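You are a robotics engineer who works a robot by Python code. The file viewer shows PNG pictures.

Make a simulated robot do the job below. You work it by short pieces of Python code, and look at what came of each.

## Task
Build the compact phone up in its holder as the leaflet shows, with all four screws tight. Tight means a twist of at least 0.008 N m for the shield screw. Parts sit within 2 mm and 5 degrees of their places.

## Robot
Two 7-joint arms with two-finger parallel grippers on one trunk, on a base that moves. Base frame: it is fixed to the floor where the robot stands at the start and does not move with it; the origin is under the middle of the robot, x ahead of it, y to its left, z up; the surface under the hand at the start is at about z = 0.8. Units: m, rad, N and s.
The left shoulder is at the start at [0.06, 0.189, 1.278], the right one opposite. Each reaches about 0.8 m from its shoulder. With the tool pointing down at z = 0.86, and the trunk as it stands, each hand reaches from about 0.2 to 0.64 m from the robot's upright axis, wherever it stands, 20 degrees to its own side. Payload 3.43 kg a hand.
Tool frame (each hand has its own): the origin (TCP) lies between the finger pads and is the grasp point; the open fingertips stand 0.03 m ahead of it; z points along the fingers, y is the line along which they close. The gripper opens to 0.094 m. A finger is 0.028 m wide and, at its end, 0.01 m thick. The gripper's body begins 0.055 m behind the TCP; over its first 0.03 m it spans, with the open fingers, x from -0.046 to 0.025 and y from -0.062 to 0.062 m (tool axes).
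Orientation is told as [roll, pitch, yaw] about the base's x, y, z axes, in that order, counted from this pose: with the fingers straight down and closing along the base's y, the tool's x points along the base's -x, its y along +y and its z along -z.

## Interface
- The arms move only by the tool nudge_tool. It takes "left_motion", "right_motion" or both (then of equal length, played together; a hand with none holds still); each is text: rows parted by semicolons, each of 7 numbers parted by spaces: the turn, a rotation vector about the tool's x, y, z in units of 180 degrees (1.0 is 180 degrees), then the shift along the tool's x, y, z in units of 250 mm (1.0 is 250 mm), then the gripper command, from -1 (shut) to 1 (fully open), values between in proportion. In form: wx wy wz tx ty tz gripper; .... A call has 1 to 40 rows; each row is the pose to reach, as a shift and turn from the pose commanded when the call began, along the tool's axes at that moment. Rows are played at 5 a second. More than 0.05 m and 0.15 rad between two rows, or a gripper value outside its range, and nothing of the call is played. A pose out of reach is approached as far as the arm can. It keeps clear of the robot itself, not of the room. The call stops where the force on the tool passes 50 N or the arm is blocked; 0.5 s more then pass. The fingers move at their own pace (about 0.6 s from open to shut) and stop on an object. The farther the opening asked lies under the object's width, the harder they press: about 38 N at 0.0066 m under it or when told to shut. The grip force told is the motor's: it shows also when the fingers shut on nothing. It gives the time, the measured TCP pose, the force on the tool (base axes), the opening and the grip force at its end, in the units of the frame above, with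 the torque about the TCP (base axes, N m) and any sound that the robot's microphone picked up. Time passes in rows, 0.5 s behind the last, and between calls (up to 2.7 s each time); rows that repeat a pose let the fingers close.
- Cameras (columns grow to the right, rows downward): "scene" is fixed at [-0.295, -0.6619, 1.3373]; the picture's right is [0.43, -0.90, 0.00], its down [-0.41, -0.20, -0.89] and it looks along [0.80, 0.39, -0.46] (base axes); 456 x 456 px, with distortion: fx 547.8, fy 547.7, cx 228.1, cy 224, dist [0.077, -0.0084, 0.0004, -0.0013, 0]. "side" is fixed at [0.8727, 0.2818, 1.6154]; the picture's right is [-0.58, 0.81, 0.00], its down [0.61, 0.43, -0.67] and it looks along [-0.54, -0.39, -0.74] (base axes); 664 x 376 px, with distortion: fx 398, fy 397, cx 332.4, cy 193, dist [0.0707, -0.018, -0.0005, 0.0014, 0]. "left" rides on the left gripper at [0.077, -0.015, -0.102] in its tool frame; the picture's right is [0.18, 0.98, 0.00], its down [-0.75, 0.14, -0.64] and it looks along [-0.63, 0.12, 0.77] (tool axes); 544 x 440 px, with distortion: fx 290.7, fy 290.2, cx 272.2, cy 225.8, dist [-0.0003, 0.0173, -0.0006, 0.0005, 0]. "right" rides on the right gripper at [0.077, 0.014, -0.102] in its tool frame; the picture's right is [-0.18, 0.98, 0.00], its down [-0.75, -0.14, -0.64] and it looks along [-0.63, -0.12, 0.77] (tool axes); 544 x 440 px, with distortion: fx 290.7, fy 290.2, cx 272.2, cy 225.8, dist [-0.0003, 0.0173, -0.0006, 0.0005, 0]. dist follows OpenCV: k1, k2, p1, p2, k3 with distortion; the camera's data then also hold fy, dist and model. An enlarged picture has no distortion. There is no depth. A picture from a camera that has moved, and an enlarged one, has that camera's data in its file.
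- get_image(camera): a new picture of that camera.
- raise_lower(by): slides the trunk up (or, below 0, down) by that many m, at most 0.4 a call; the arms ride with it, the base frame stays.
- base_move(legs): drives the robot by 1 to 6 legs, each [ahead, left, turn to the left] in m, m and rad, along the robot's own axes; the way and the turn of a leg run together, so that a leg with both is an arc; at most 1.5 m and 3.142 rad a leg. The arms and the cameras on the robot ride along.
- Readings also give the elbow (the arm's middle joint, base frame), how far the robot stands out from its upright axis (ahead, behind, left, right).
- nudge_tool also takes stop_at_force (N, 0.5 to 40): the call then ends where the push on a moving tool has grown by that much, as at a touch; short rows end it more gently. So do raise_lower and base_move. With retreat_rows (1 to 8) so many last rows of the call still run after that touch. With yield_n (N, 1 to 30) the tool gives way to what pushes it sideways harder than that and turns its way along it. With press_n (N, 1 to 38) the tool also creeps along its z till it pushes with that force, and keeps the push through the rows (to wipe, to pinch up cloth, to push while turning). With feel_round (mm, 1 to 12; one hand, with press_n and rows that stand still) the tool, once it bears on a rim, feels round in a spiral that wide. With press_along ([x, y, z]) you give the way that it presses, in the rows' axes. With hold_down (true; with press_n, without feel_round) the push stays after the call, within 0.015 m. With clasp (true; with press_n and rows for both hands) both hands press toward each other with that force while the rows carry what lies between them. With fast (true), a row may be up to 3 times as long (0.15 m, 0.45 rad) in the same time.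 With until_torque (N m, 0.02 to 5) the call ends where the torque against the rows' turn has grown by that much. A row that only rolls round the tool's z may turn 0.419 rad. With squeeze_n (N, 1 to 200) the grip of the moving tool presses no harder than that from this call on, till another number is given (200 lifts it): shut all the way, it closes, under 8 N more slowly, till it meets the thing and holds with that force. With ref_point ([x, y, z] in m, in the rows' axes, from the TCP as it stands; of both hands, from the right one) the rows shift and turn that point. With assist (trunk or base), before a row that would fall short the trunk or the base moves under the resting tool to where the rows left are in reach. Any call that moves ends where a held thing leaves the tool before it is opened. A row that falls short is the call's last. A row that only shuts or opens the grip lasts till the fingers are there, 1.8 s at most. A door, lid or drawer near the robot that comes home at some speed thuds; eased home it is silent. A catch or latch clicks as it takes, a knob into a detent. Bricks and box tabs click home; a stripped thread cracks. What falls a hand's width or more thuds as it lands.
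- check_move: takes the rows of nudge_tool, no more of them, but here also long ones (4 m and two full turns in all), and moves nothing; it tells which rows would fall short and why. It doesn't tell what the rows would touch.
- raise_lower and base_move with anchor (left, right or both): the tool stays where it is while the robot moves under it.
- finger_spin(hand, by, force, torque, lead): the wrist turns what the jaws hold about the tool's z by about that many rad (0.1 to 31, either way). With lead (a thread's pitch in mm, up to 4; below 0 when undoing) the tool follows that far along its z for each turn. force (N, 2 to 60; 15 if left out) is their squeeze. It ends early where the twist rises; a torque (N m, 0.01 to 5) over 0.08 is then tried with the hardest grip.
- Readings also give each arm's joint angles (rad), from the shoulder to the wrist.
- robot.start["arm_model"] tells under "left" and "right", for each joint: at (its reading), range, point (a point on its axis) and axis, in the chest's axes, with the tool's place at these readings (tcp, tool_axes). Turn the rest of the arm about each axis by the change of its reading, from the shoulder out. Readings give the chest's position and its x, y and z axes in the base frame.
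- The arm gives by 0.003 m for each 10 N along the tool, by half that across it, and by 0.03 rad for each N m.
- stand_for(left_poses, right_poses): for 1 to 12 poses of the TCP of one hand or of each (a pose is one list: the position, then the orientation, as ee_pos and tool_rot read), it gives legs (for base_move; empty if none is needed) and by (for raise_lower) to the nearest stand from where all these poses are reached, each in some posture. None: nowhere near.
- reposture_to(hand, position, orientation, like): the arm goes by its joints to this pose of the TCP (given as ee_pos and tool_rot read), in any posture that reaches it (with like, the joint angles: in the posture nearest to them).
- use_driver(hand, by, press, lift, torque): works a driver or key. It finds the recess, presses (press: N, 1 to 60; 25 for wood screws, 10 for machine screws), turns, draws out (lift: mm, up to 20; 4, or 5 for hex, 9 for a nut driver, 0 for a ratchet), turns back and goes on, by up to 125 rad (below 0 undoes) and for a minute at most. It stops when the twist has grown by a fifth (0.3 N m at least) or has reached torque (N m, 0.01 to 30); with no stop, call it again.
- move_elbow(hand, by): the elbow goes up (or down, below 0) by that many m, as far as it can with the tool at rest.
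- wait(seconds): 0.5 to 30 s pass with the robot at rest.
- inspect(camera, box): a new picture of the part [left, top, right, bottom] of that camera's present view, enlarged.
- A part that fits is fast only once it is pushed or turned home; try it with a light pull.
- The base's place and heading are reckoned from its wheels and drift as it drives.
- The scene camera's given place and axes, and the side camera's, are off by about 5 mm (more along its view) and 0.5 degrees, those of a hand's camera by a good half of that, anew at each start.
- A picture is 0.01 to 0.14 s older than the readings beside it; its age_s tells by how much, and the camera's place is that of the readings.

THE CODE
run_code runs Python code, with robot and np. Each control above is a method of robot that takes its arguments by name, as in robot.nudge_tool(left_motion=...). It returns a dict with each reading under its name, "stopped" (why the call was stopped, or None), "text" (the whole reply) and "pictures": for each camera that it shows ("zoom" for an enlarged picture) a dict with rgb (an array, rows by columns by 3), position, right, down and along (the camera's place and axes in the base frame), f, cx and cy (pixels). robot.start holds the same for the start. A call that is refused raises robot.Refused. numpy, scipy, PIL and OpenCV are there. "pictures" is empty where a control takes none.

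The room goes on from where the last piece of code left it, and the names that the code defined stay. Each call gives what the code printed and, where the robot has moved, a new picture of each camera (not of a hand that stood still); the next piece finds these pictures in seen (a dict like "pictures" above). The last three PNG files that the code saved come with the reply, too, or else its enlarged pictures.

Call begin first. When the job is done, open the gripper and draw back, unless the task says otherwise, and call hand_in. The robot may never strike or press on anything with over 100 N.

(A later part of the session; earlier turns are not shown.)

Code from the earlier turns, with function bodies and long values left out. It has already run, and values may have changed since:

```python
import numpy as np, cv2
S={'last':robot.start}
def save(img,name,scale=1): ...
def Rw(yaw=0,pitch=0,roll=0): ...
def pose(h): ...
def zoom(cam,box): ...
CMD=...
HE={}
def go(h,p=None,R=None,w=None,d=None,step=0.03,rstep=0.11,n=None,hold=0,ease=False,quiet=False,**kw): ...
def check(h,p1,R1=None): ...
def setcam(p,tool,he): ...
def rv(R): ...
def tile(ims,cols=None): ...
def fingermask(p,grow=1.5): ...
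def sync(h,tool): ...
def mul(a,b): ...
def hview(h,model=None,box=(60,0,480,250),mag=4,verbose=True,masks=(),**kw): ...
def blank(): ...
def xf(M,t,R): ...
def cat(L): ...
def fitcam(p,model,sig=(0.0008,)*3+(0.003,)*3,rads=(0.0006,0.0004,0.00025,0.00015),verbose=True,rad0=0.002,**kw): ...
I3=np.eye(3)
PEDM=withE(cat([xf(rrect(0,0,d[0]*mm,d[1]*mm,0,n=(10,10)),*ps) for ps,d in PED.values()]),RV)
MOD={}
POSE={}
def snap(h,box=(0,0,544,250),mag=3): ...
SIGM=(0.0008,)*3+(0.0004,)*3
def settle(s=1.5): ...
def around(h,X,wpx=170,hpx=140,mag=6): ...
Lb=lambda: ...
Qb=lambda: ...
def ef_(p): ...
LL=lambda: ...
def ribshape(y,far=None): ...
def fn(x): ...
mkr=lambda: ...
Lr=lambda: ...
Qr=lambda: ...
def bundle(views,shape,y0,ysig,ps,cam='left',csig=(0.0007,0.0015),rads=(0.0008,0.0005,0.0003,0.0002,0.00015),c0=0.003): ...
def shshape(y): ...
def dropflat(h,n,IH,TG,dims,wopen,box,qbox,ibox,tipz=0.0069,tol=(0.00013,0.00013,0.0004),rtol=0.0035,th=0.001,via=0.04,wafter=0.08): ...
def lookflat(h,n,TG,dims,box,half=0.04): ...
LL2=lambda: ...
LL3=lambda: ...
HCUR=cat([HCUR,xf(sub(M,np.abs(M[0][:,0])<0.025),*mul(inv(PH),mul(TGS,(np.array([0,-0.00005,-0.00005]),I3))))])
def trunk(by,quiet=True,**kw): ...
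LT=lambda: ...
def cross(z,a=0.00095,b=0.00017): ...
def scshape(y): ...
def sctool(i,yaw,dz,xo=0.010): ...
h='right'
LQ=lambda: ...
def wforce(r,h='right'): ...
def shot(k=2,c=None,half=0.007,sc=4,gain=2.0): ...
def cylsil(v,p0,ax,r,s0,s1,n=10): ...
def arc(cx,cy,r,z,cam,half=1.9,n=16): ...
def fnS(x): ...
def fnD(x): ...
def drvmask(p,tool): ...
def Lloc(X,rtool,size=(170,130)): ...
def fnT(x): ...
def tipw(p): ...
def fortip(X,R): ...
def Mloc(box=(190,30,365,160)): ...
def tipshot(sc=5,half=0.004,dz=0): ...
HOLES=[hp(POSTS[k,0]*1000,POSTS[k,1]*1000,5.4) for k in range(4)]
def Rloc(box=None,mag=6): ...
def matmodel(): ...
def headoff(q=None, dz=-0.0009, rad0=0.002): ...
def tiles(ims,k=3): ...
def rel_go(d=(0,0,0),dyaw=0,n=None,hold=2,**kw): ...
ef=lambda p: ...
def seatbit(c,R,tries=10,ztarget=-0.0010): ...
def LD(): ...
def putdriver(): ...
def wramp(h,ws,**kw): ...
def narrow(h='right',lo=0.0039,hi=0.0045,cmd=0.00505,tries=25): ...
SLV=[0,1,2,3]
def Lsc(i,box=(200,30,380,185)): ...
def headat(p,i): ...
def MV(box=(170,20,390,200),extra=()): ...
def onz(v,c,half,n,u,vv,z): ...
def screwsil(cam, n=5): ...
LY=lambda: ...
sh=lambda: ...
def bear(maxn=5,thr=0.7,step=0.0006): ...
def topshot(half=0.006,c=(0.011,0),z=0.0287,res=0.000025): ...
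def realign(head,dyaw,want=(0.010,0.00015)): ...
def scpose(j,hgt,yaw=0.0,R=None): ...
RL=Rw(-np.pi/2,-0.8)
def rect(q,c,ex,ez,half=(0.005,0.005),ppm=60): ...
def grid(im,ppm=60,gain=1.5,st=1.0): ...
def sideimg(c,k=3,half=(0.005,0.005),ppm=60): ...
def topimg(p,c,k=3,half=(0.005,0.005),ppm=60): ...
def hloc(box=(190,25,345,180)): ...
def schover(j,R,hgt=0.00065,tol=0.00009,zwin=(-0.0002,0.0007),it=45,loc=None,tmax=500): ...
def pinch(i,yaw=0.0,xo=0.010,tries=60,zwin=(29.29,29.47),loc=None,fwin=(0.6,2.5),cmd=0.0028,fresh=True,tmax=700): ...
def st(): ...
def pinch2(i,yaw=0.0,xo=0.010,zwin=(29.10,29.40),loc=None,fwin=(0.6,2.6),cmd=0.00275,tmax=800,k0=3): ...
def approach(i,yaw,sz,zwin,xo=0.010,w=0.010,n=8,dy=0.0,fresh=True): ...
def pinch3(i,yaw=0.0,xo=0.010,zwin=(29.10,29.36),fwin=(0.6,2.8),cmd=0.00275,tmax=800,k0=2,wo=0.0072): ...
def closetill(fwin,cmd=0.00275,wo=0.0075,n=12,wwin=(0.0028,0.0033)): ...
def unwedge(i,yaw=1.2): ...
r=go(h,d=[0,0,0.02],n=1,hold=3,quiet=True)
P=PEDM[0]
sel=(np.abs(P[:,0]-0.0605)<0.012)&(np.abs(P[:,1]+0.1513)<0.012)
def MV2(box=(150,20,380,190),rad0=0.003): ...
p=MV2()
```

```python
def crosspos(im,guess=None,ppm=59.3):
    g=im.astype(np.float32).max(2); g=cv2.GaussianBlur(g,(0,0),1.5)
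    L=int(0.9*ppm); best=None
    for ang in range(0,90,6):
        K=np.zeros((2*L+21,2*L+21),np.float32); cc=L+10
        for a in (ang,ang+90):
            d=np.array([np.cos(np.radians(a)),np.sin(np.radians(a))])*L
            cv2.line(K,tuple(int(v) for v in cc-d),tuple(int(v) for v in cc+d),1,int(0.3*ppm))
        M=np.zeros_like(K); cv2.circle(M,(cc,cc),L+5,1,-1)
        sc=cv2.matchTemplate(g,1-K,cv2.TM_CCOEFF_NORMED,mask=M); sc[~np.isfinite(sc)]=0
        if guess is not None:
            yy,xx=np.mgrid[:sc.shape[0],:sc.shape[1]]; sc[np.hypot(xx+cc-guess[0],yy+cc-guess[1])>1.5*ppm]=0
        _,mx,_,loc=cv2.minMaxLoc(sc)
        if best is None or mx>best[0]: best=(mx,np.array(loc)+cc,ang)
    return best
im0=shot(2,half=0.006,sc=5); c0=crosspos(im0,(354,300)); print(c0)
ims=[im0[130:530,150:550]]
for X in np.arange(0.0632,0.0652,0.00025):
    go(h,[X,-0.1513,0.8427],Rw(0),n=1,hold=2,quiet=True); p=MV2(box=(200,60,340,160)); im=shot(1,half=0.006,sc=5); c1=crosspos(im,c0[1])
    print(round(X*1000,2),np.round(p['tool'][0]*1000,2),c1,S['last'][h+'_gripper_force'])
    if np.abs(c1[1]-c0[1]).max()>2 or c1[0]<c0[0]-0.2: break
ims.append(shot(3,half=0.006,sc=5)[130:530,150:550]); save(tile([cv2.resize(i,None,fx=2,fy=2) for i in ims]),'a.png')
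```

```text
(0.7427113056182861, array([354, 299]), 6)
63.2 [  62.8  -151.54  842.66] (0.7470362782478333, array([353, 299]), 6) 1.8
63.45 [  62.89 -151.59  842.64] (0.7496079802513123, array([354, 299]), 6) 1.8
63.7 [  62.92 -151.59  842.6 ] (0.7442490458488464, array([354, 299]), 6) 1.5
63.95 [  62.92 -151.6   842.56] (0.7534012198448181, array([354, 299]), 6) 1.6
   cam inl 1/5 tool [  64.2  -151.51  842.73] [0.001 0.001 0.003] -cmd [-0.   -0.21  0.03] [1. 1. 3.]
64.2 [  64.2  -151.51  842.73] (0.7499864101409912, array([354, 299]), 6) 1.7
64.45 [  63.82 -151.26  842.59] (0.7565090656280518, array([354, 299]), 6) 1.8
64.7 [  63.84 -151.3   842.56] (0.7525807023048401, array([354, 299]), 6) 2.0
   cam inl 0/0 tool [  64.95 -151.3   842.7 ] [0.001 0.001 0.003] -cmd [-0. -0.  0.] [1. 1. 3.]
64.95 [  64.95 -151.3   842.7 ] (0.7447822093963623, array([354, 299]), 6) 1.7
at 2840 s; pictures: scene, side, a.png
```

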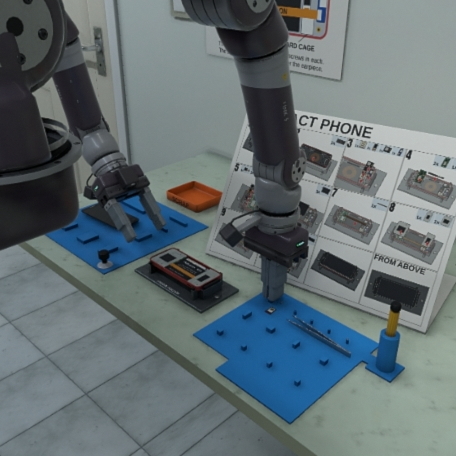

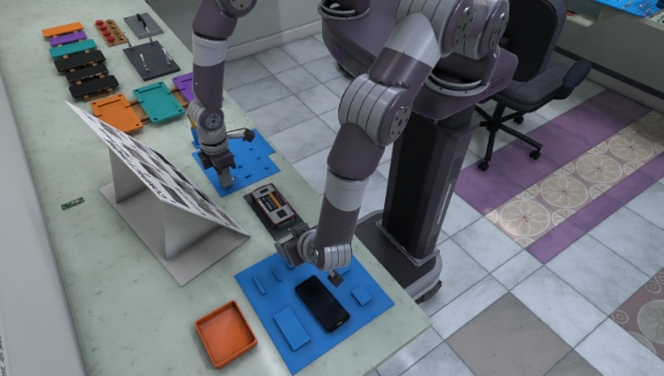

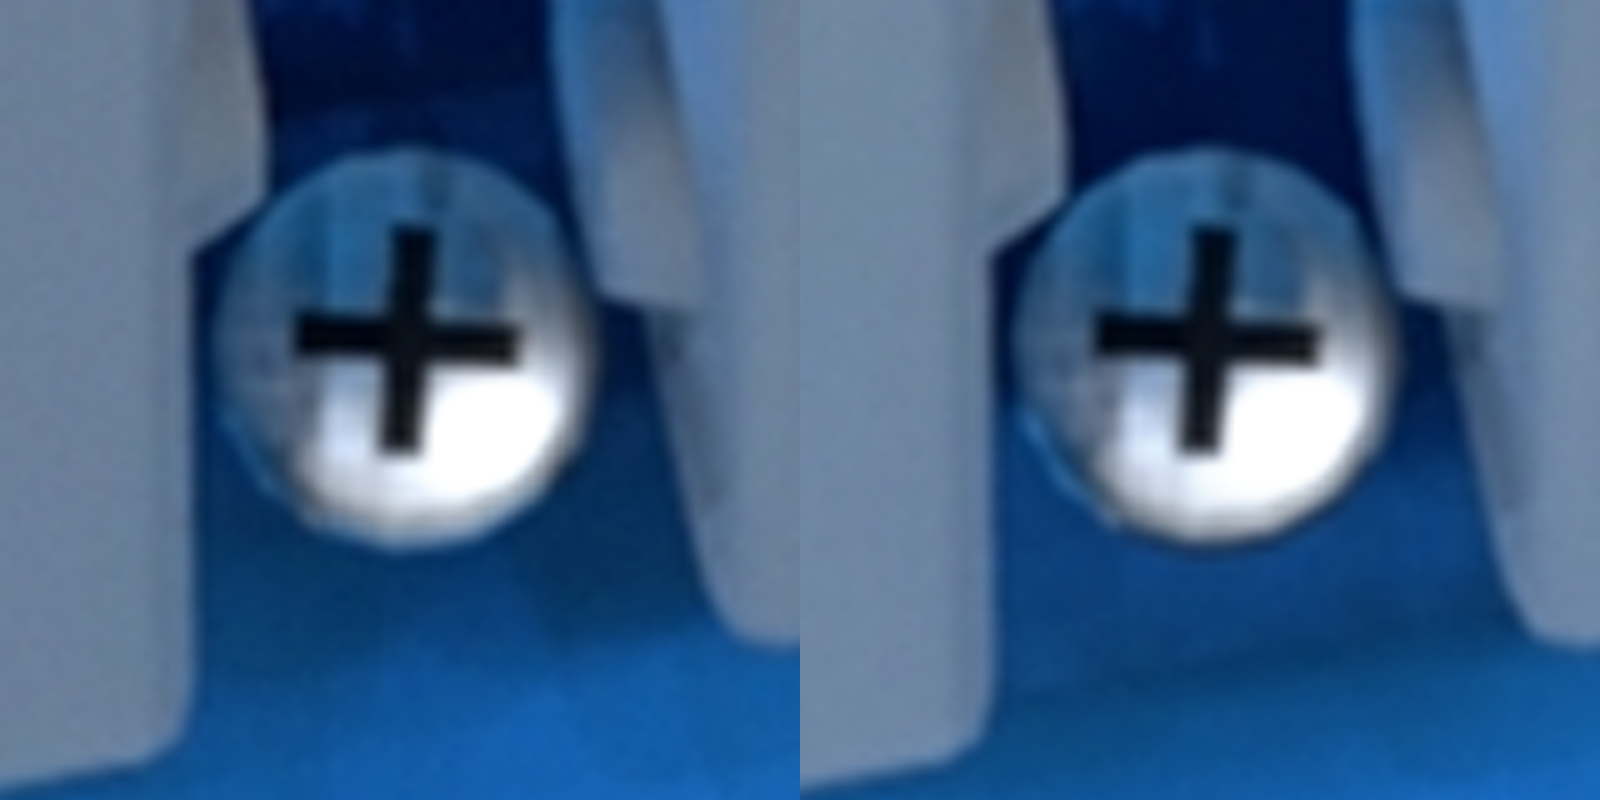

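```python
p=MV2(); print(np.round(p['tool'][0]*1000,2),p['q_fit'])
im0=shot(2,half=0.006,sc=5); c0=crosspos(im0,(354,300))
ims=[im0[130:530,150:550]]
for X in np.arange(0.0652,0.0662,0.00025):
    go(h,[X,-0.1513,0.8427],Rw(0),n=1,hold=2,quiet=True); p=MV2(); im=shot(1,half=0.006,sc=5); c1=crosspos(im,c0[1])
    print(round(X*1000,2),np.round(p['tool'][0]*1000,2),c1,S['last'][h+'_gripper_force'])
    if np.abs(c1[1]-c0[1]).max()>2 or c1[0]<c0[0]-0.2: break
ims.append(shot(3,half=0.006,sc=5)[130:530,150:550]); save(tile([cv2.resize(i,None,fx=2,fy=2) for i in ims]),'a.png')
```

```text
[  63.84 -151.18  842.63] 0.875
65.2 [  63.84 -151.18  842.64] (0.7451909780502319, array([354, 299]), 6) 1.9
65.45 [  64.04 -151.6   842.75] (0.740541398525238, array([354, 299]), 6) 2.1
65.7 [  64.05 -151.58  842.75] (0.7744606733322144, array([354, 299]), 6) 1.7
65.95 [  64.95 -151.23  842.87] (0.7676329016685486, array([354, 299]), 6) 1.9
66.2 [  64.96 -151.26  842.88] (0.7632972598075867, array([354, 299]), 6) 2.0
at 2844 s; pictures: scene, side, a.png
```

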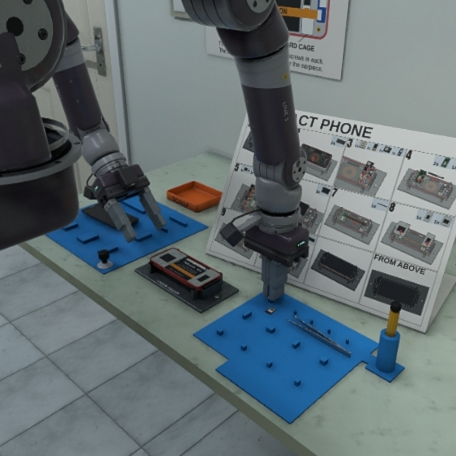

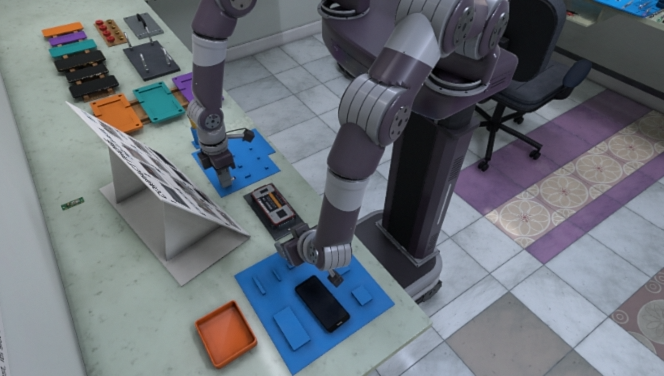

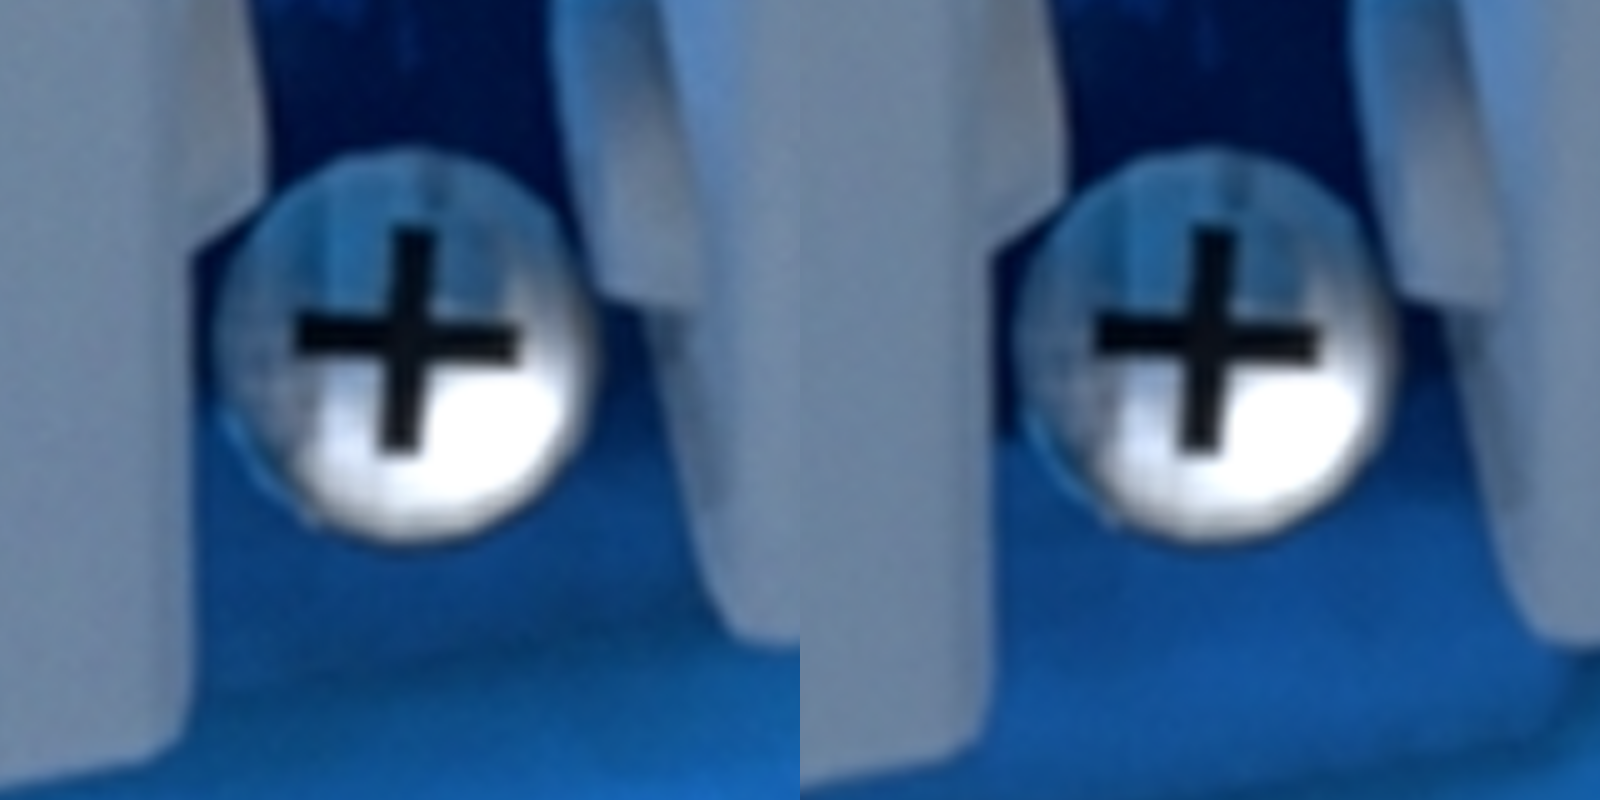

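```python
sync(h,p['tool'])
go(h,d=[0,0,0.028],step=0.005,ease=True,quiet=True)
go('left',[0.015,0.155,0.858],RL,w=0.075,step=0.004,hold=3,quiet=True)
go(h,[0.06,0.0,0.874],Rw(0),step=0.012,ease=True,quiet=True)
go(h,[0.045,0.05,0.874],Rw(0),step=0.008,ease=True,quiet=True)
ST=np.array([0.0095,0.00015,0.0322]); T=scpose(1,0.009)
go(h,T[0]+[0,0.015,0],T[1],step=0.008,ease=True,quiet=True)
go(h,*T,step=0.004,hold=4,quiet=True)
p=hview(h,HCUR,box=(150,20,400,230),mag=4,rad0=0.005); sync(h,p['tool'])
T=scpose(1,0.0035); go(h,*T,step=0.002,hold=4,quiet=True)
p=hview(h,HCUR,box=(150,20,400,230),mag=4,rad0=0.002); print(np.round((mul(p['tool'],(ST,I3))[0]-HOLES[1])*1000,2))
LTOOL=(CMD['left'][0].copy(),pose('left')[1]); LOFF=np.zeros(3)
a=sideimg(HOLES[1],half=(0.007,0.007)); b=topimg(p,HOLES[1],half=(0.007,0.007)); print(sideimg.ex,sideimg.el)
save(tile([grid(a),grid(b,gain=2.2)]),'a.png')
```

```text
cam inl 166/267 tool [-10.08  34.16 871.96] [-0.0022 -0.     -0.0032] -cmd [ 0.74 -0.95 -0.79] [-2.2 -0.  -3.2]
   cam inl 149/245 tool [-10.86  35.19 867.53] [ 0.0006 -0.0028  0.0033] -cmd [-0.04  0.08  0.28] [ 0.6 -2.8  3.3]
[0.05 0.07 3.75]
[-0.9948  0.1022  0.    ] 0.16802730323974832
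at 2858 s; pictures: scene, right, left, side, a.png
```

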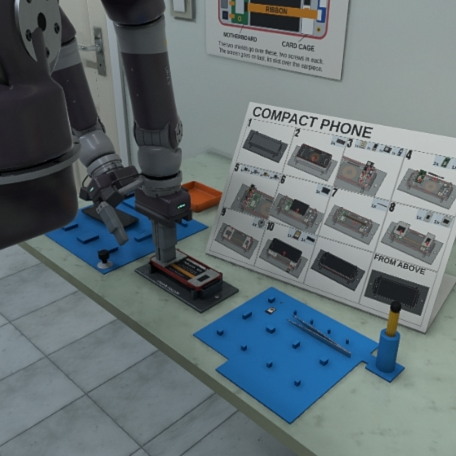

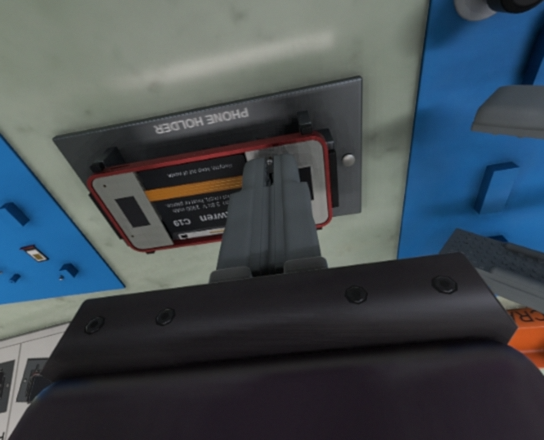

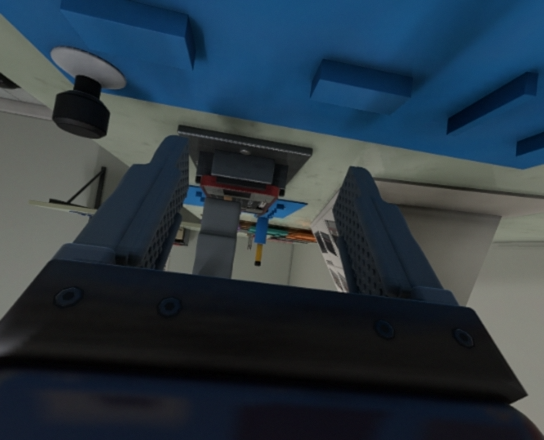

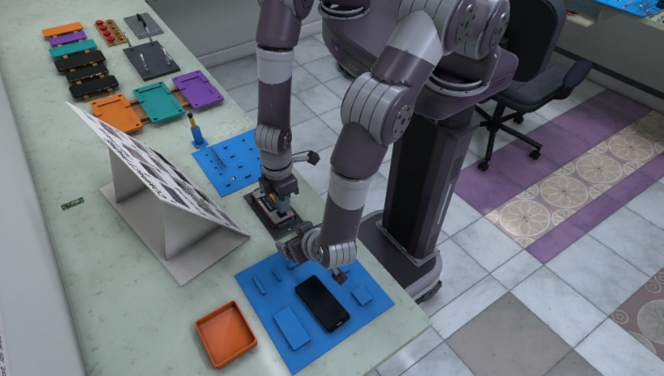

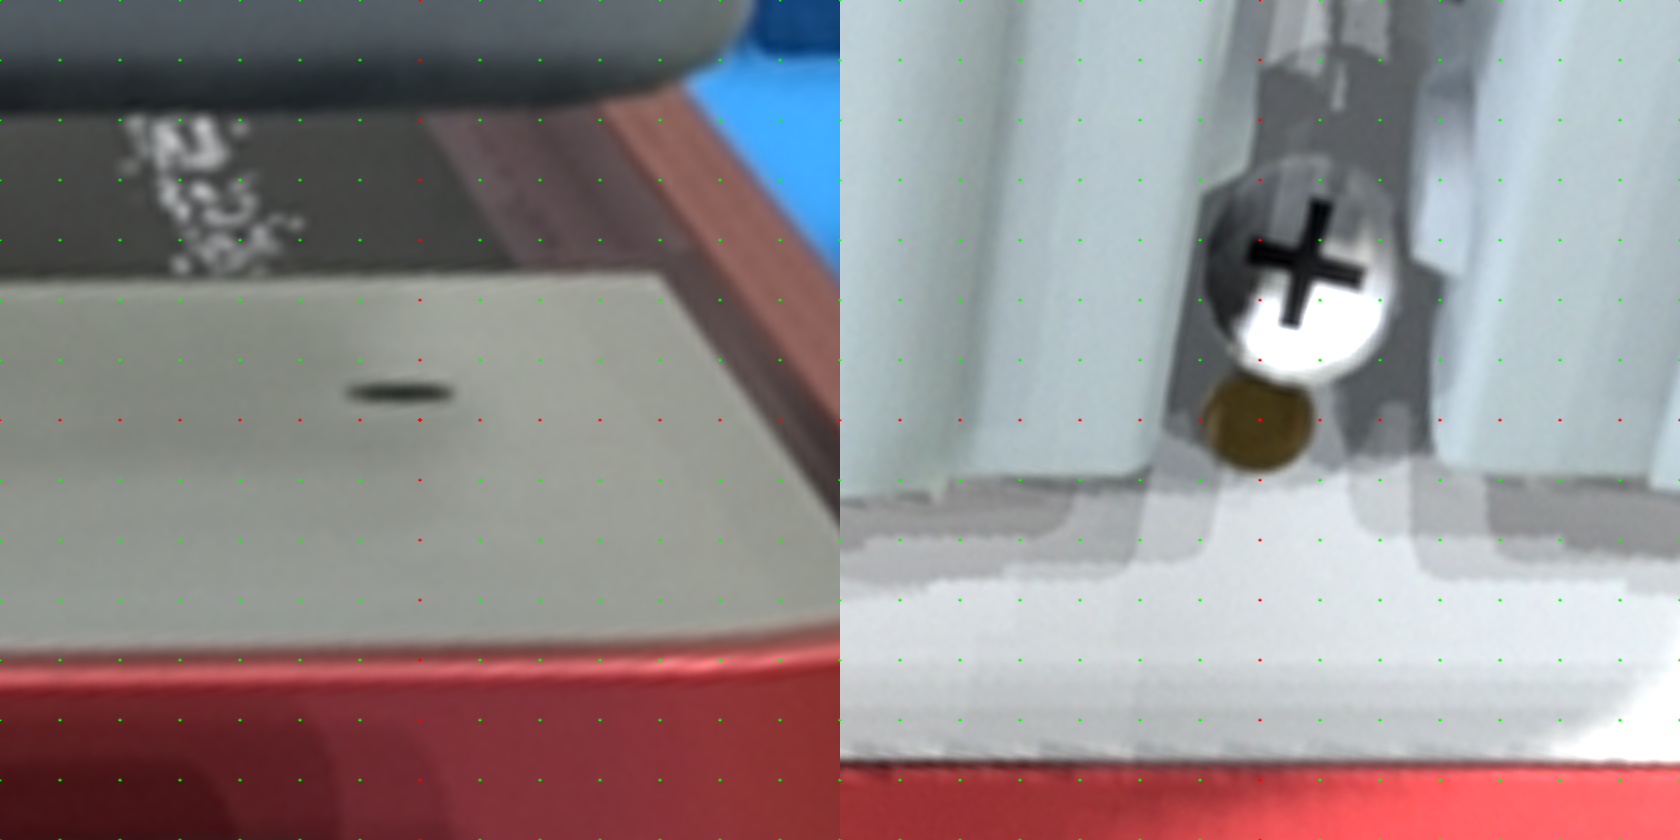

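```python
sync(h,p['tool']); go(h,d=[0,0,-0.0022],n=1,hold=4,quiet=True)
def hloc(box=(150,60,380,215)): return hview(h,HCUR,box=box,mag=5,rad0=0.0015,verbose=False)
p=hloc(); print(p['q_fit'],np.round((mul(p['tool'],(ST,I3))[0]-HOLES[1])*1000,2))
LOFF=sideimg.ex*(-20/60000)+np.array([0,0,27/60000])
a=sideimg(HOLES[1],half=(0.005,0.005),ppm=80,k=5); b=topimg(p,HOLES[1],half=(0.005,0.005),ppm=80)
save(tile([grid(a,80,gain=2),grid(b,80,gain=1.6)]),'a.png')
```

```text
0.7004608294930875 [0.3  0.25 0.67]
at 2859 s; pictures: scene, right, side, a.png
```

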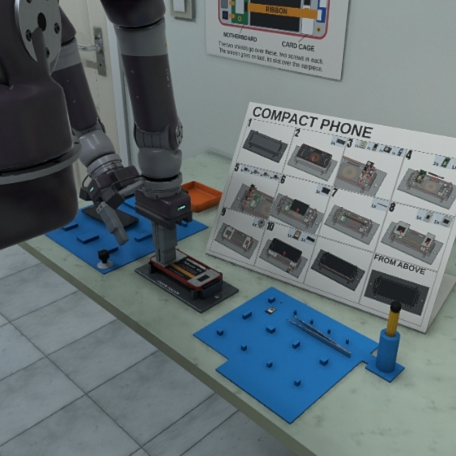

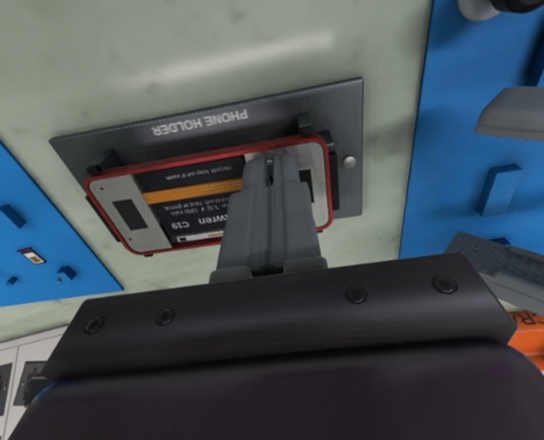

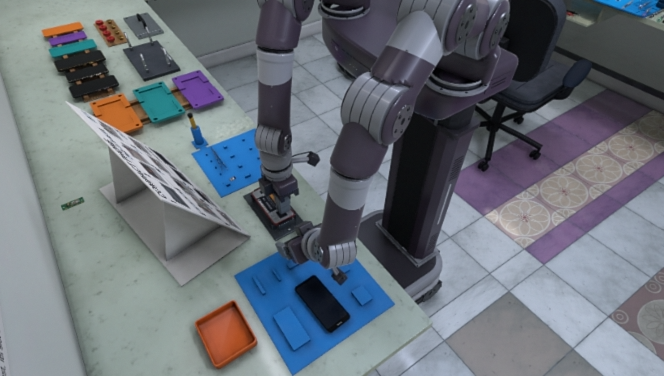

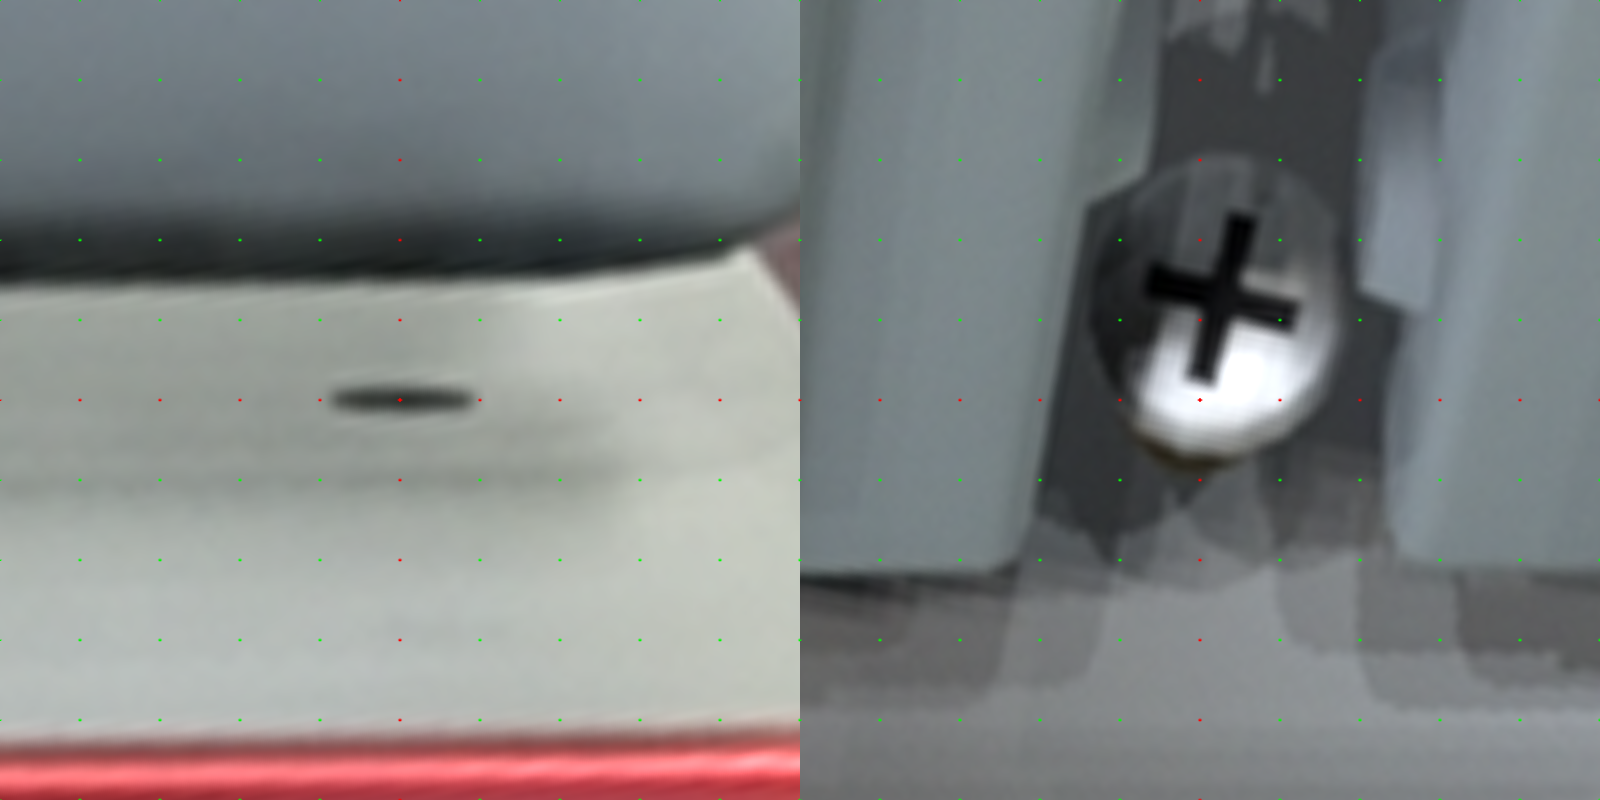

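```python
sync(h,p['tool']); go(h,d=[0,0,0.012],step=0.004,ease=True,quiet=True)
go(h,[0.052,0.005,0.880],Rw(0),step=0.008,ease=True,quiet=True)
Ry=Rw(-1.38); print(check(h,np.array([0.050,0.0,0.880]),Ry))
go(h,[0.050,0.0,0.880],Ry,rstep=0.06,ease=True,hold=4,quiet=True)
t=pose(h); X=mul(t,(np.array([0.011,0,0.029]),I3))[0]
ims=[]
for k in range(5):
    q=zoom('left',around('left',X,88,70)); q['rd']=pose('left'); q=setcam(q,LTOOL,HE['left']); ims.append(rect(q,X,-t[1][:,1]*np.sign(t[1][0,1]),np.array([0,0,1.0]),(0.008,0.008),60))
print(t[1].T@(q['position']-X))
save(grid(np.mean(ims,0),gain=2.2),'a.png')
```

```text
every row is in reach
[ 0.2681  0.0081 -0.0213]
at 2869 s; pictures: scene, right, side, a.png
```

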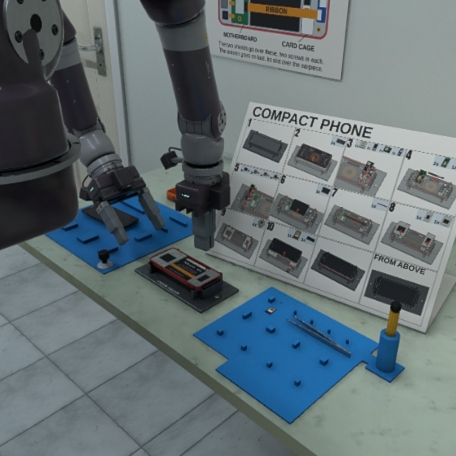

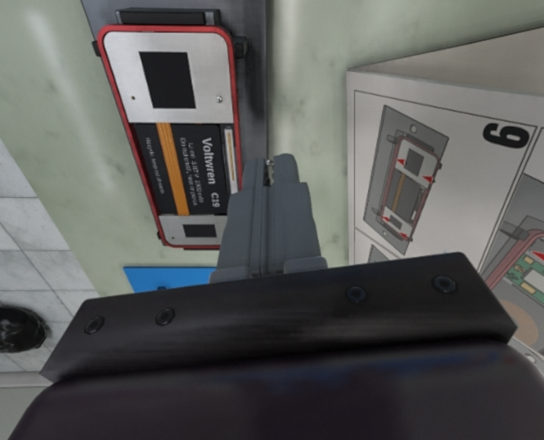

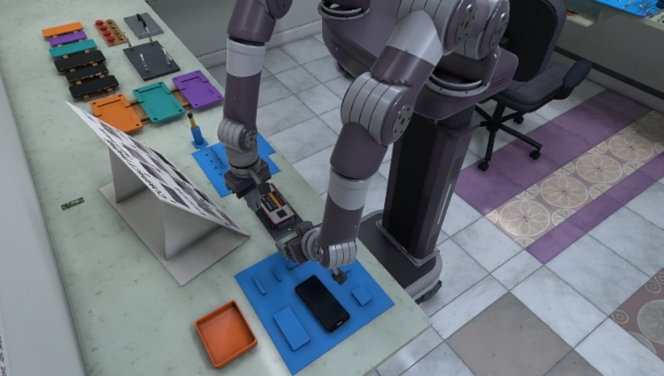

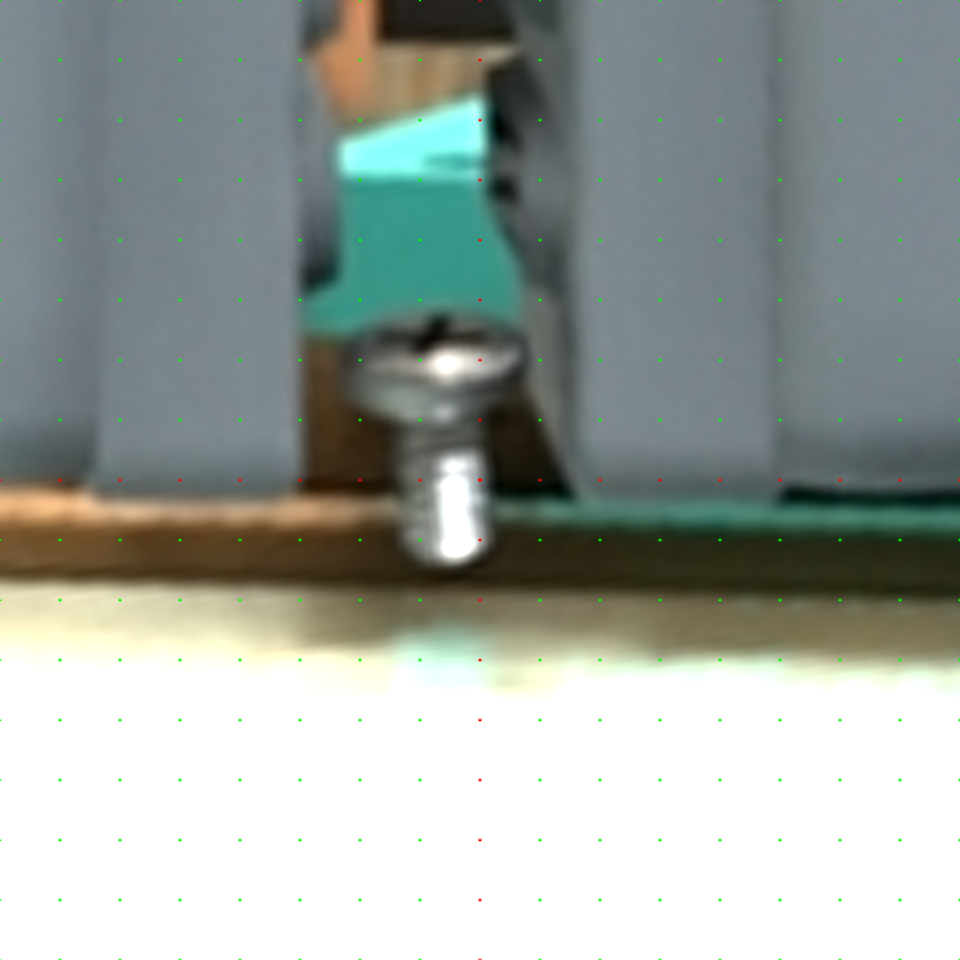

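```python
ST=np.array([0.00993,0.00003,0.03106])
go(h,[0.050,0.02,0.880],Rw(0),rstep=0.06,ease=True,hold=1,quiet=True)
go(h,[0.04,0.052,0.876],Rw(0),step=0.008,ease=True,quiet=True)
T=scpose(1,0.008)
go(h,T[0]+[0,0.015,0.002],T[1],step=0.008,ease=True,quiet=True)
go(h,*T,step=0.004,hold=4,quiet=True)
p=hview(h,HCUR,box=(150,60,380,215),mag=5,rad0=0.005); sync(h,p['tool'])
T=scpose(1,0.003); go(h,*T,step=0.002,hold=4,quiet=True); p=hloc(); sync(h,(p['tool'][0],CMD[h][1]))
print(p['q_fit'],np.round(rv(p['tool'][1]@Rw(0).T)*1000,1))
p=schover(1,Rw(0),hgt=0.0012,tol=0.00011,zwin=(0.0001,0.0014),loc=hloc); print(S['last'][h+'_gripper_force'])
a=sideimg(HOLES[1]); b=topimg(p,HOLES[1]); im0=shot(2,half=0.006,sc=5); print(crosspos(im0,(354,300)))
save(tile([grid(a),grid(b,gain=1.8)]),'a.png')
```

```text
cam inl 165/232 tool [-10.26  35.54 871.6 ] [ 0.0005  0.0002 -0.0054] -cmd [0.13 0.32 0.99] [ 0.5  0.2 -5.4]
0.6894977168949772 [-0.2  0.9  3.3]
[[-0.26, -0.4, 1.24], [0.2, -0.07, 0.97], [-0.3, -0.68, 1.43], [0.05, -0.37, 1.69], [0.45, -0.06, 1.42], [-0.07, 0.04, 1.26], ['again', -0.08, 0.04, 1.26]]
2.2
(0.6287350058555603, array([354, 299]), 6)
at 2895 s; pictures: scene, right, side, a.png
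```

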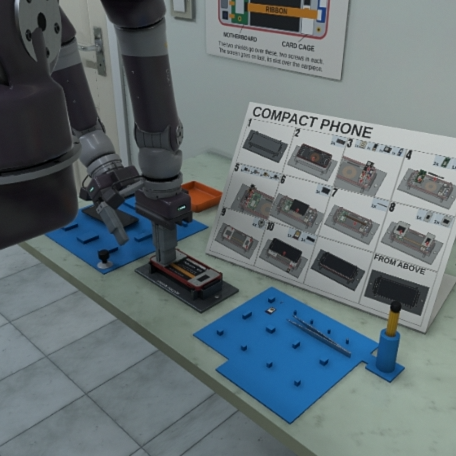

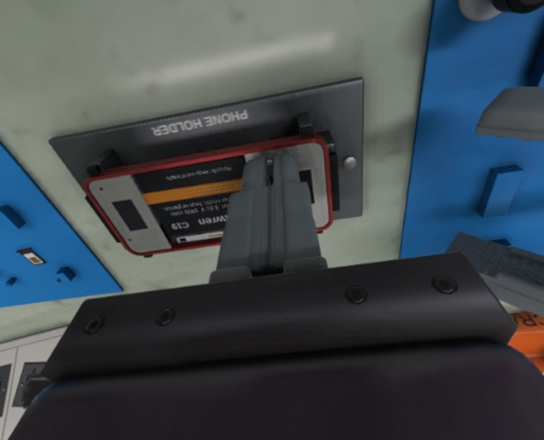

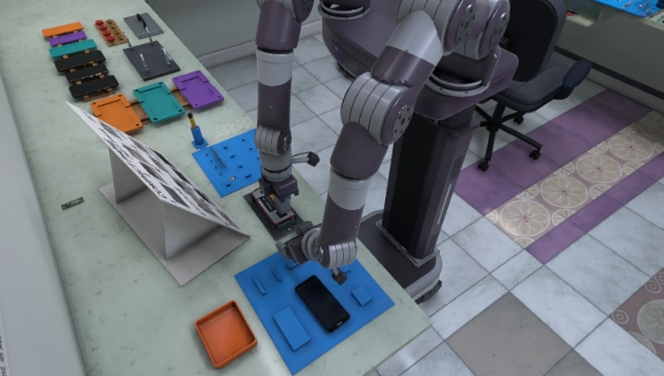

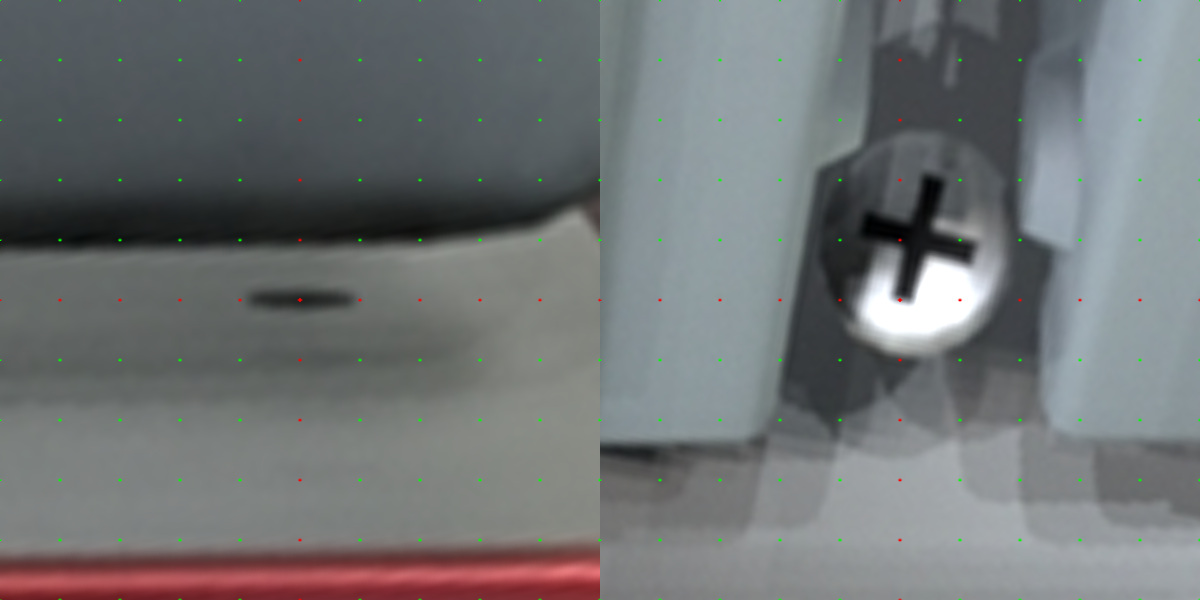

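```python
def state(j):
    r=settle(0.6); p=hloc(); e=(mul(p['tool'],(ST,I3))[0]-HOLES[j])*1000; im=shot(2,half=0.006,sc=5); c1=crosspos(im,(354,300))
    print(np.round(e,2),np.round(wforce(r),1),r[h+'_gripper_width'],r[h+'_gripper_force'],c1); return p,im
r=go(h,d=[0,0,-0.002],n=2,hold=3,quiet=True)
p,im=state(1)
a=sideimg(HOLES[1]); save(tile([grid(a),im0[55:655,55:655],im[55:655,55:655]]),'a.png')
```

```text
[ 0.12  0.18 -0.65] [-0.1  0.2  0. ] 0.0031 1.2 (0.6428265571594238, array([354, 298]), 6)
at 2897 s; pictures: scene, side, a.png
```

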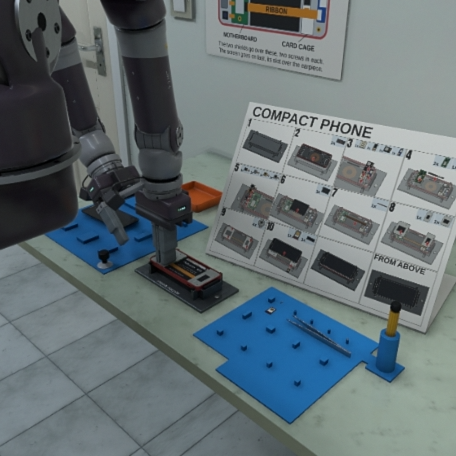

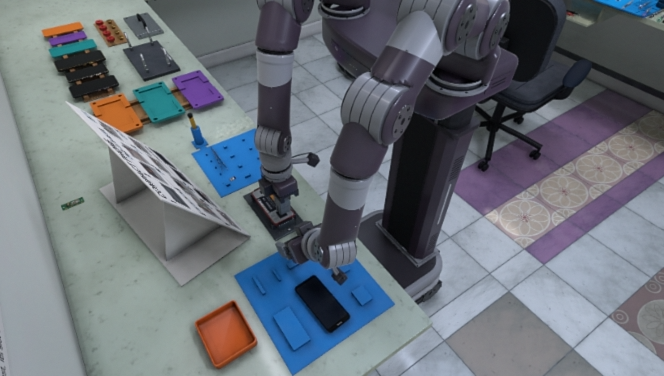

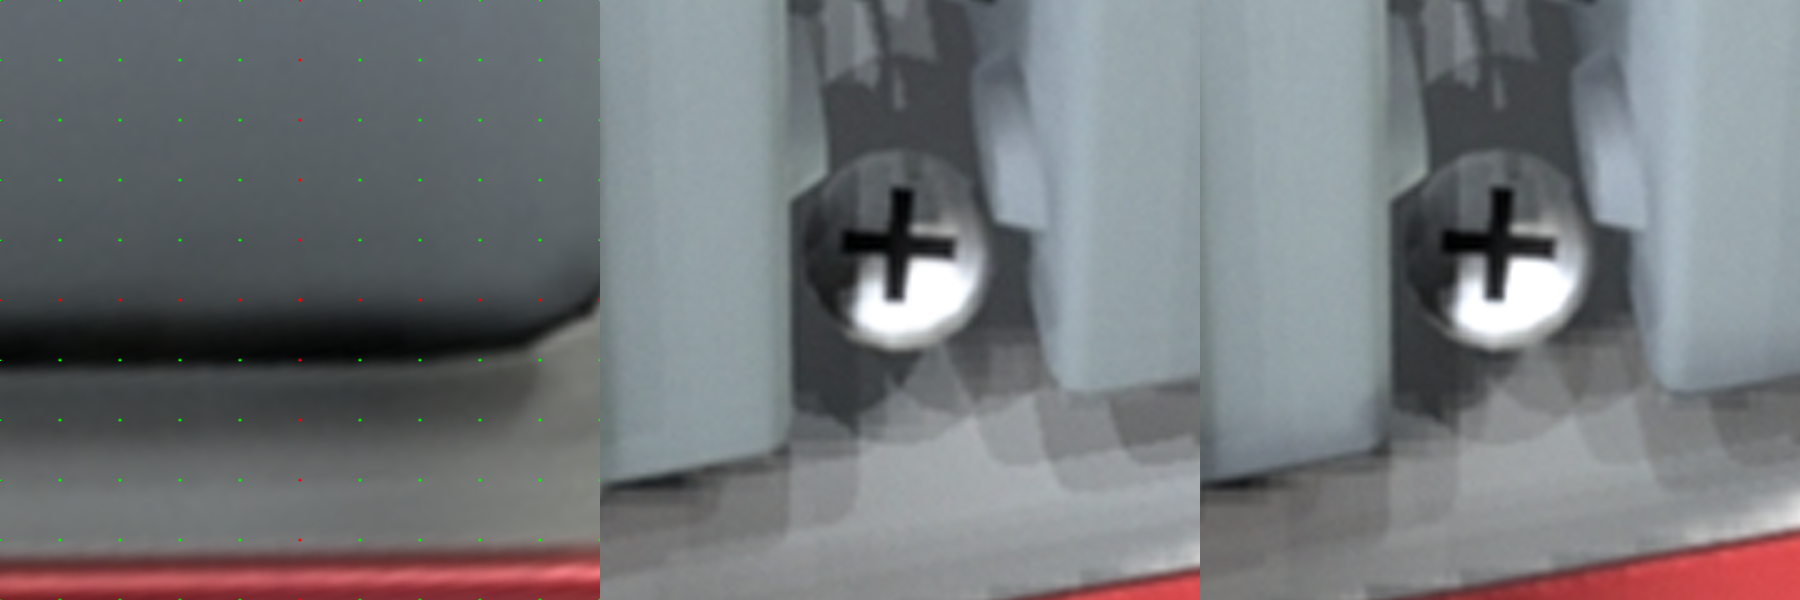

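```python
r=go(h,d=[0.0006,-0.00015,-0.0007],n=2,hold=3,quiet=True)
p,im1=state(1)
save(tile([im[55:655,55:655],im1[55:655,55:655],grid(topimg(p,HOLES[1]),gain=1.8)]),'a.png')
```

```text
[ 0.74 -0.2  -1.1 ] [-0.7  0.3  1.4] 0.0031 2.0 (0.6518469452857971, array([354, 298]), 6)
at 2898 s; pictures: scene, side, a.png
```

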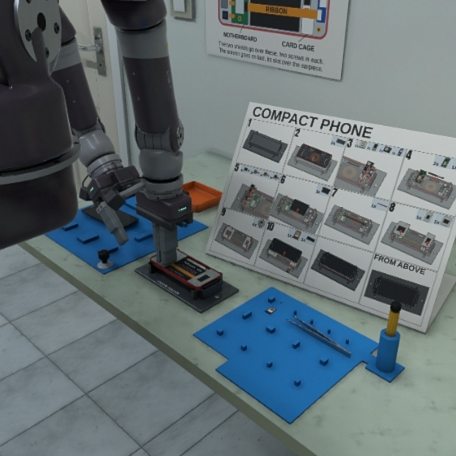

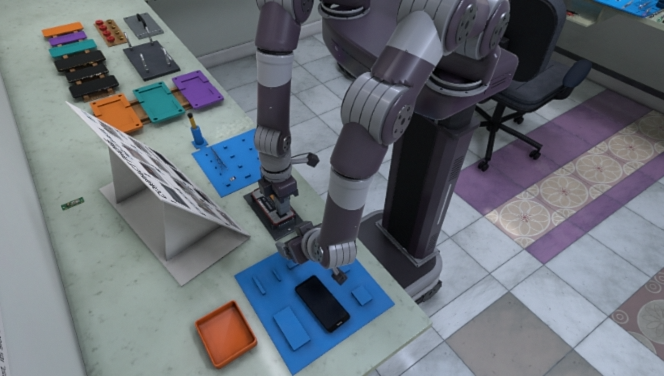

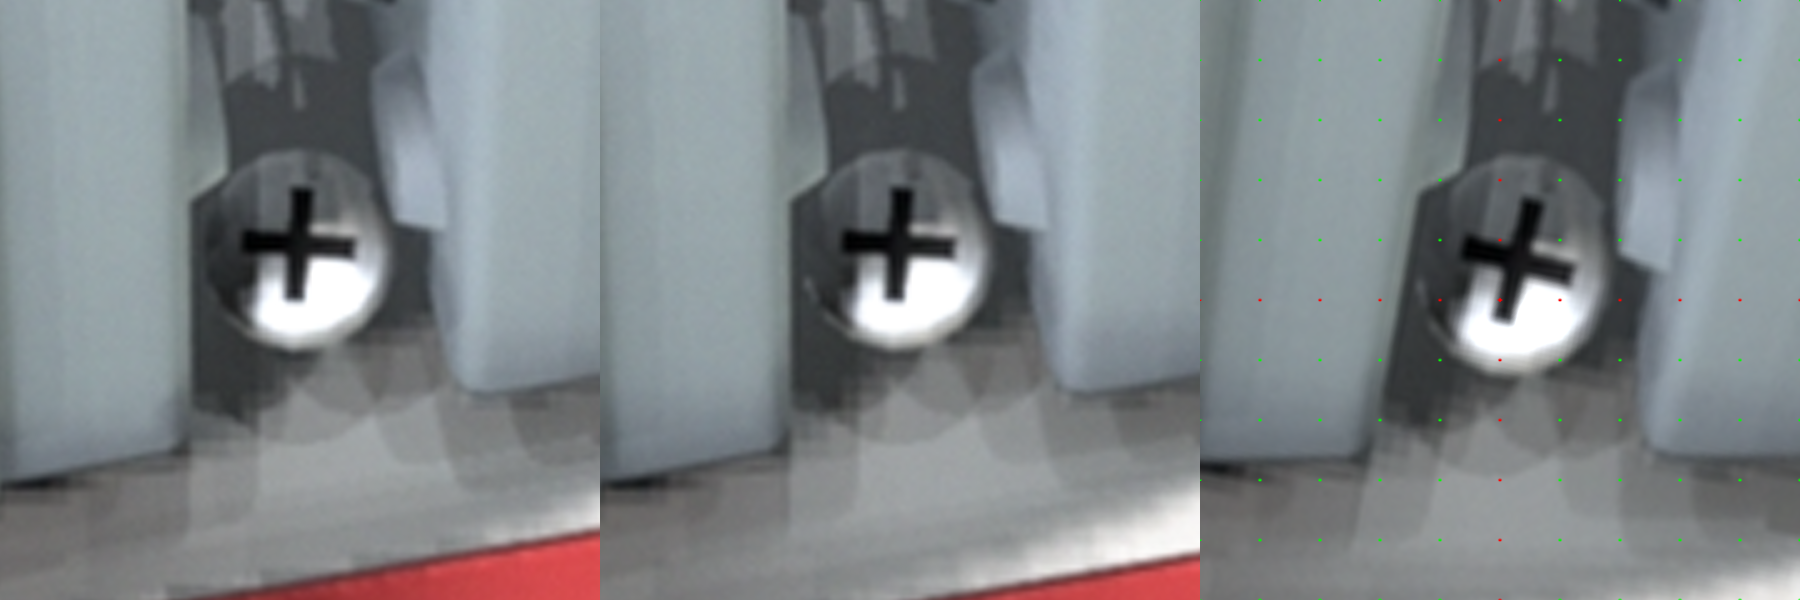

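```python
r=wramp(h,[0.0072]*4); print(r[h+'_gripper_width'],[l for l in r['text'].split('\n') if 'heard' in l])
p=hloc(); b=topimg(p,HOLES[1])
r=go(h,d=[0,0,0.006],n=2,hold=3,quiet=True)
p=hloc(); a=sideimg(HOLES[1]); c=topimg(p,HOLES[1])
save(tile([grid(b,gain=1.8),grid(a),grid(c,gain=1.8)]),'a.png')
```

```text
0.008 []
at 2901 s; pictures: scene, right, side, a.png
```

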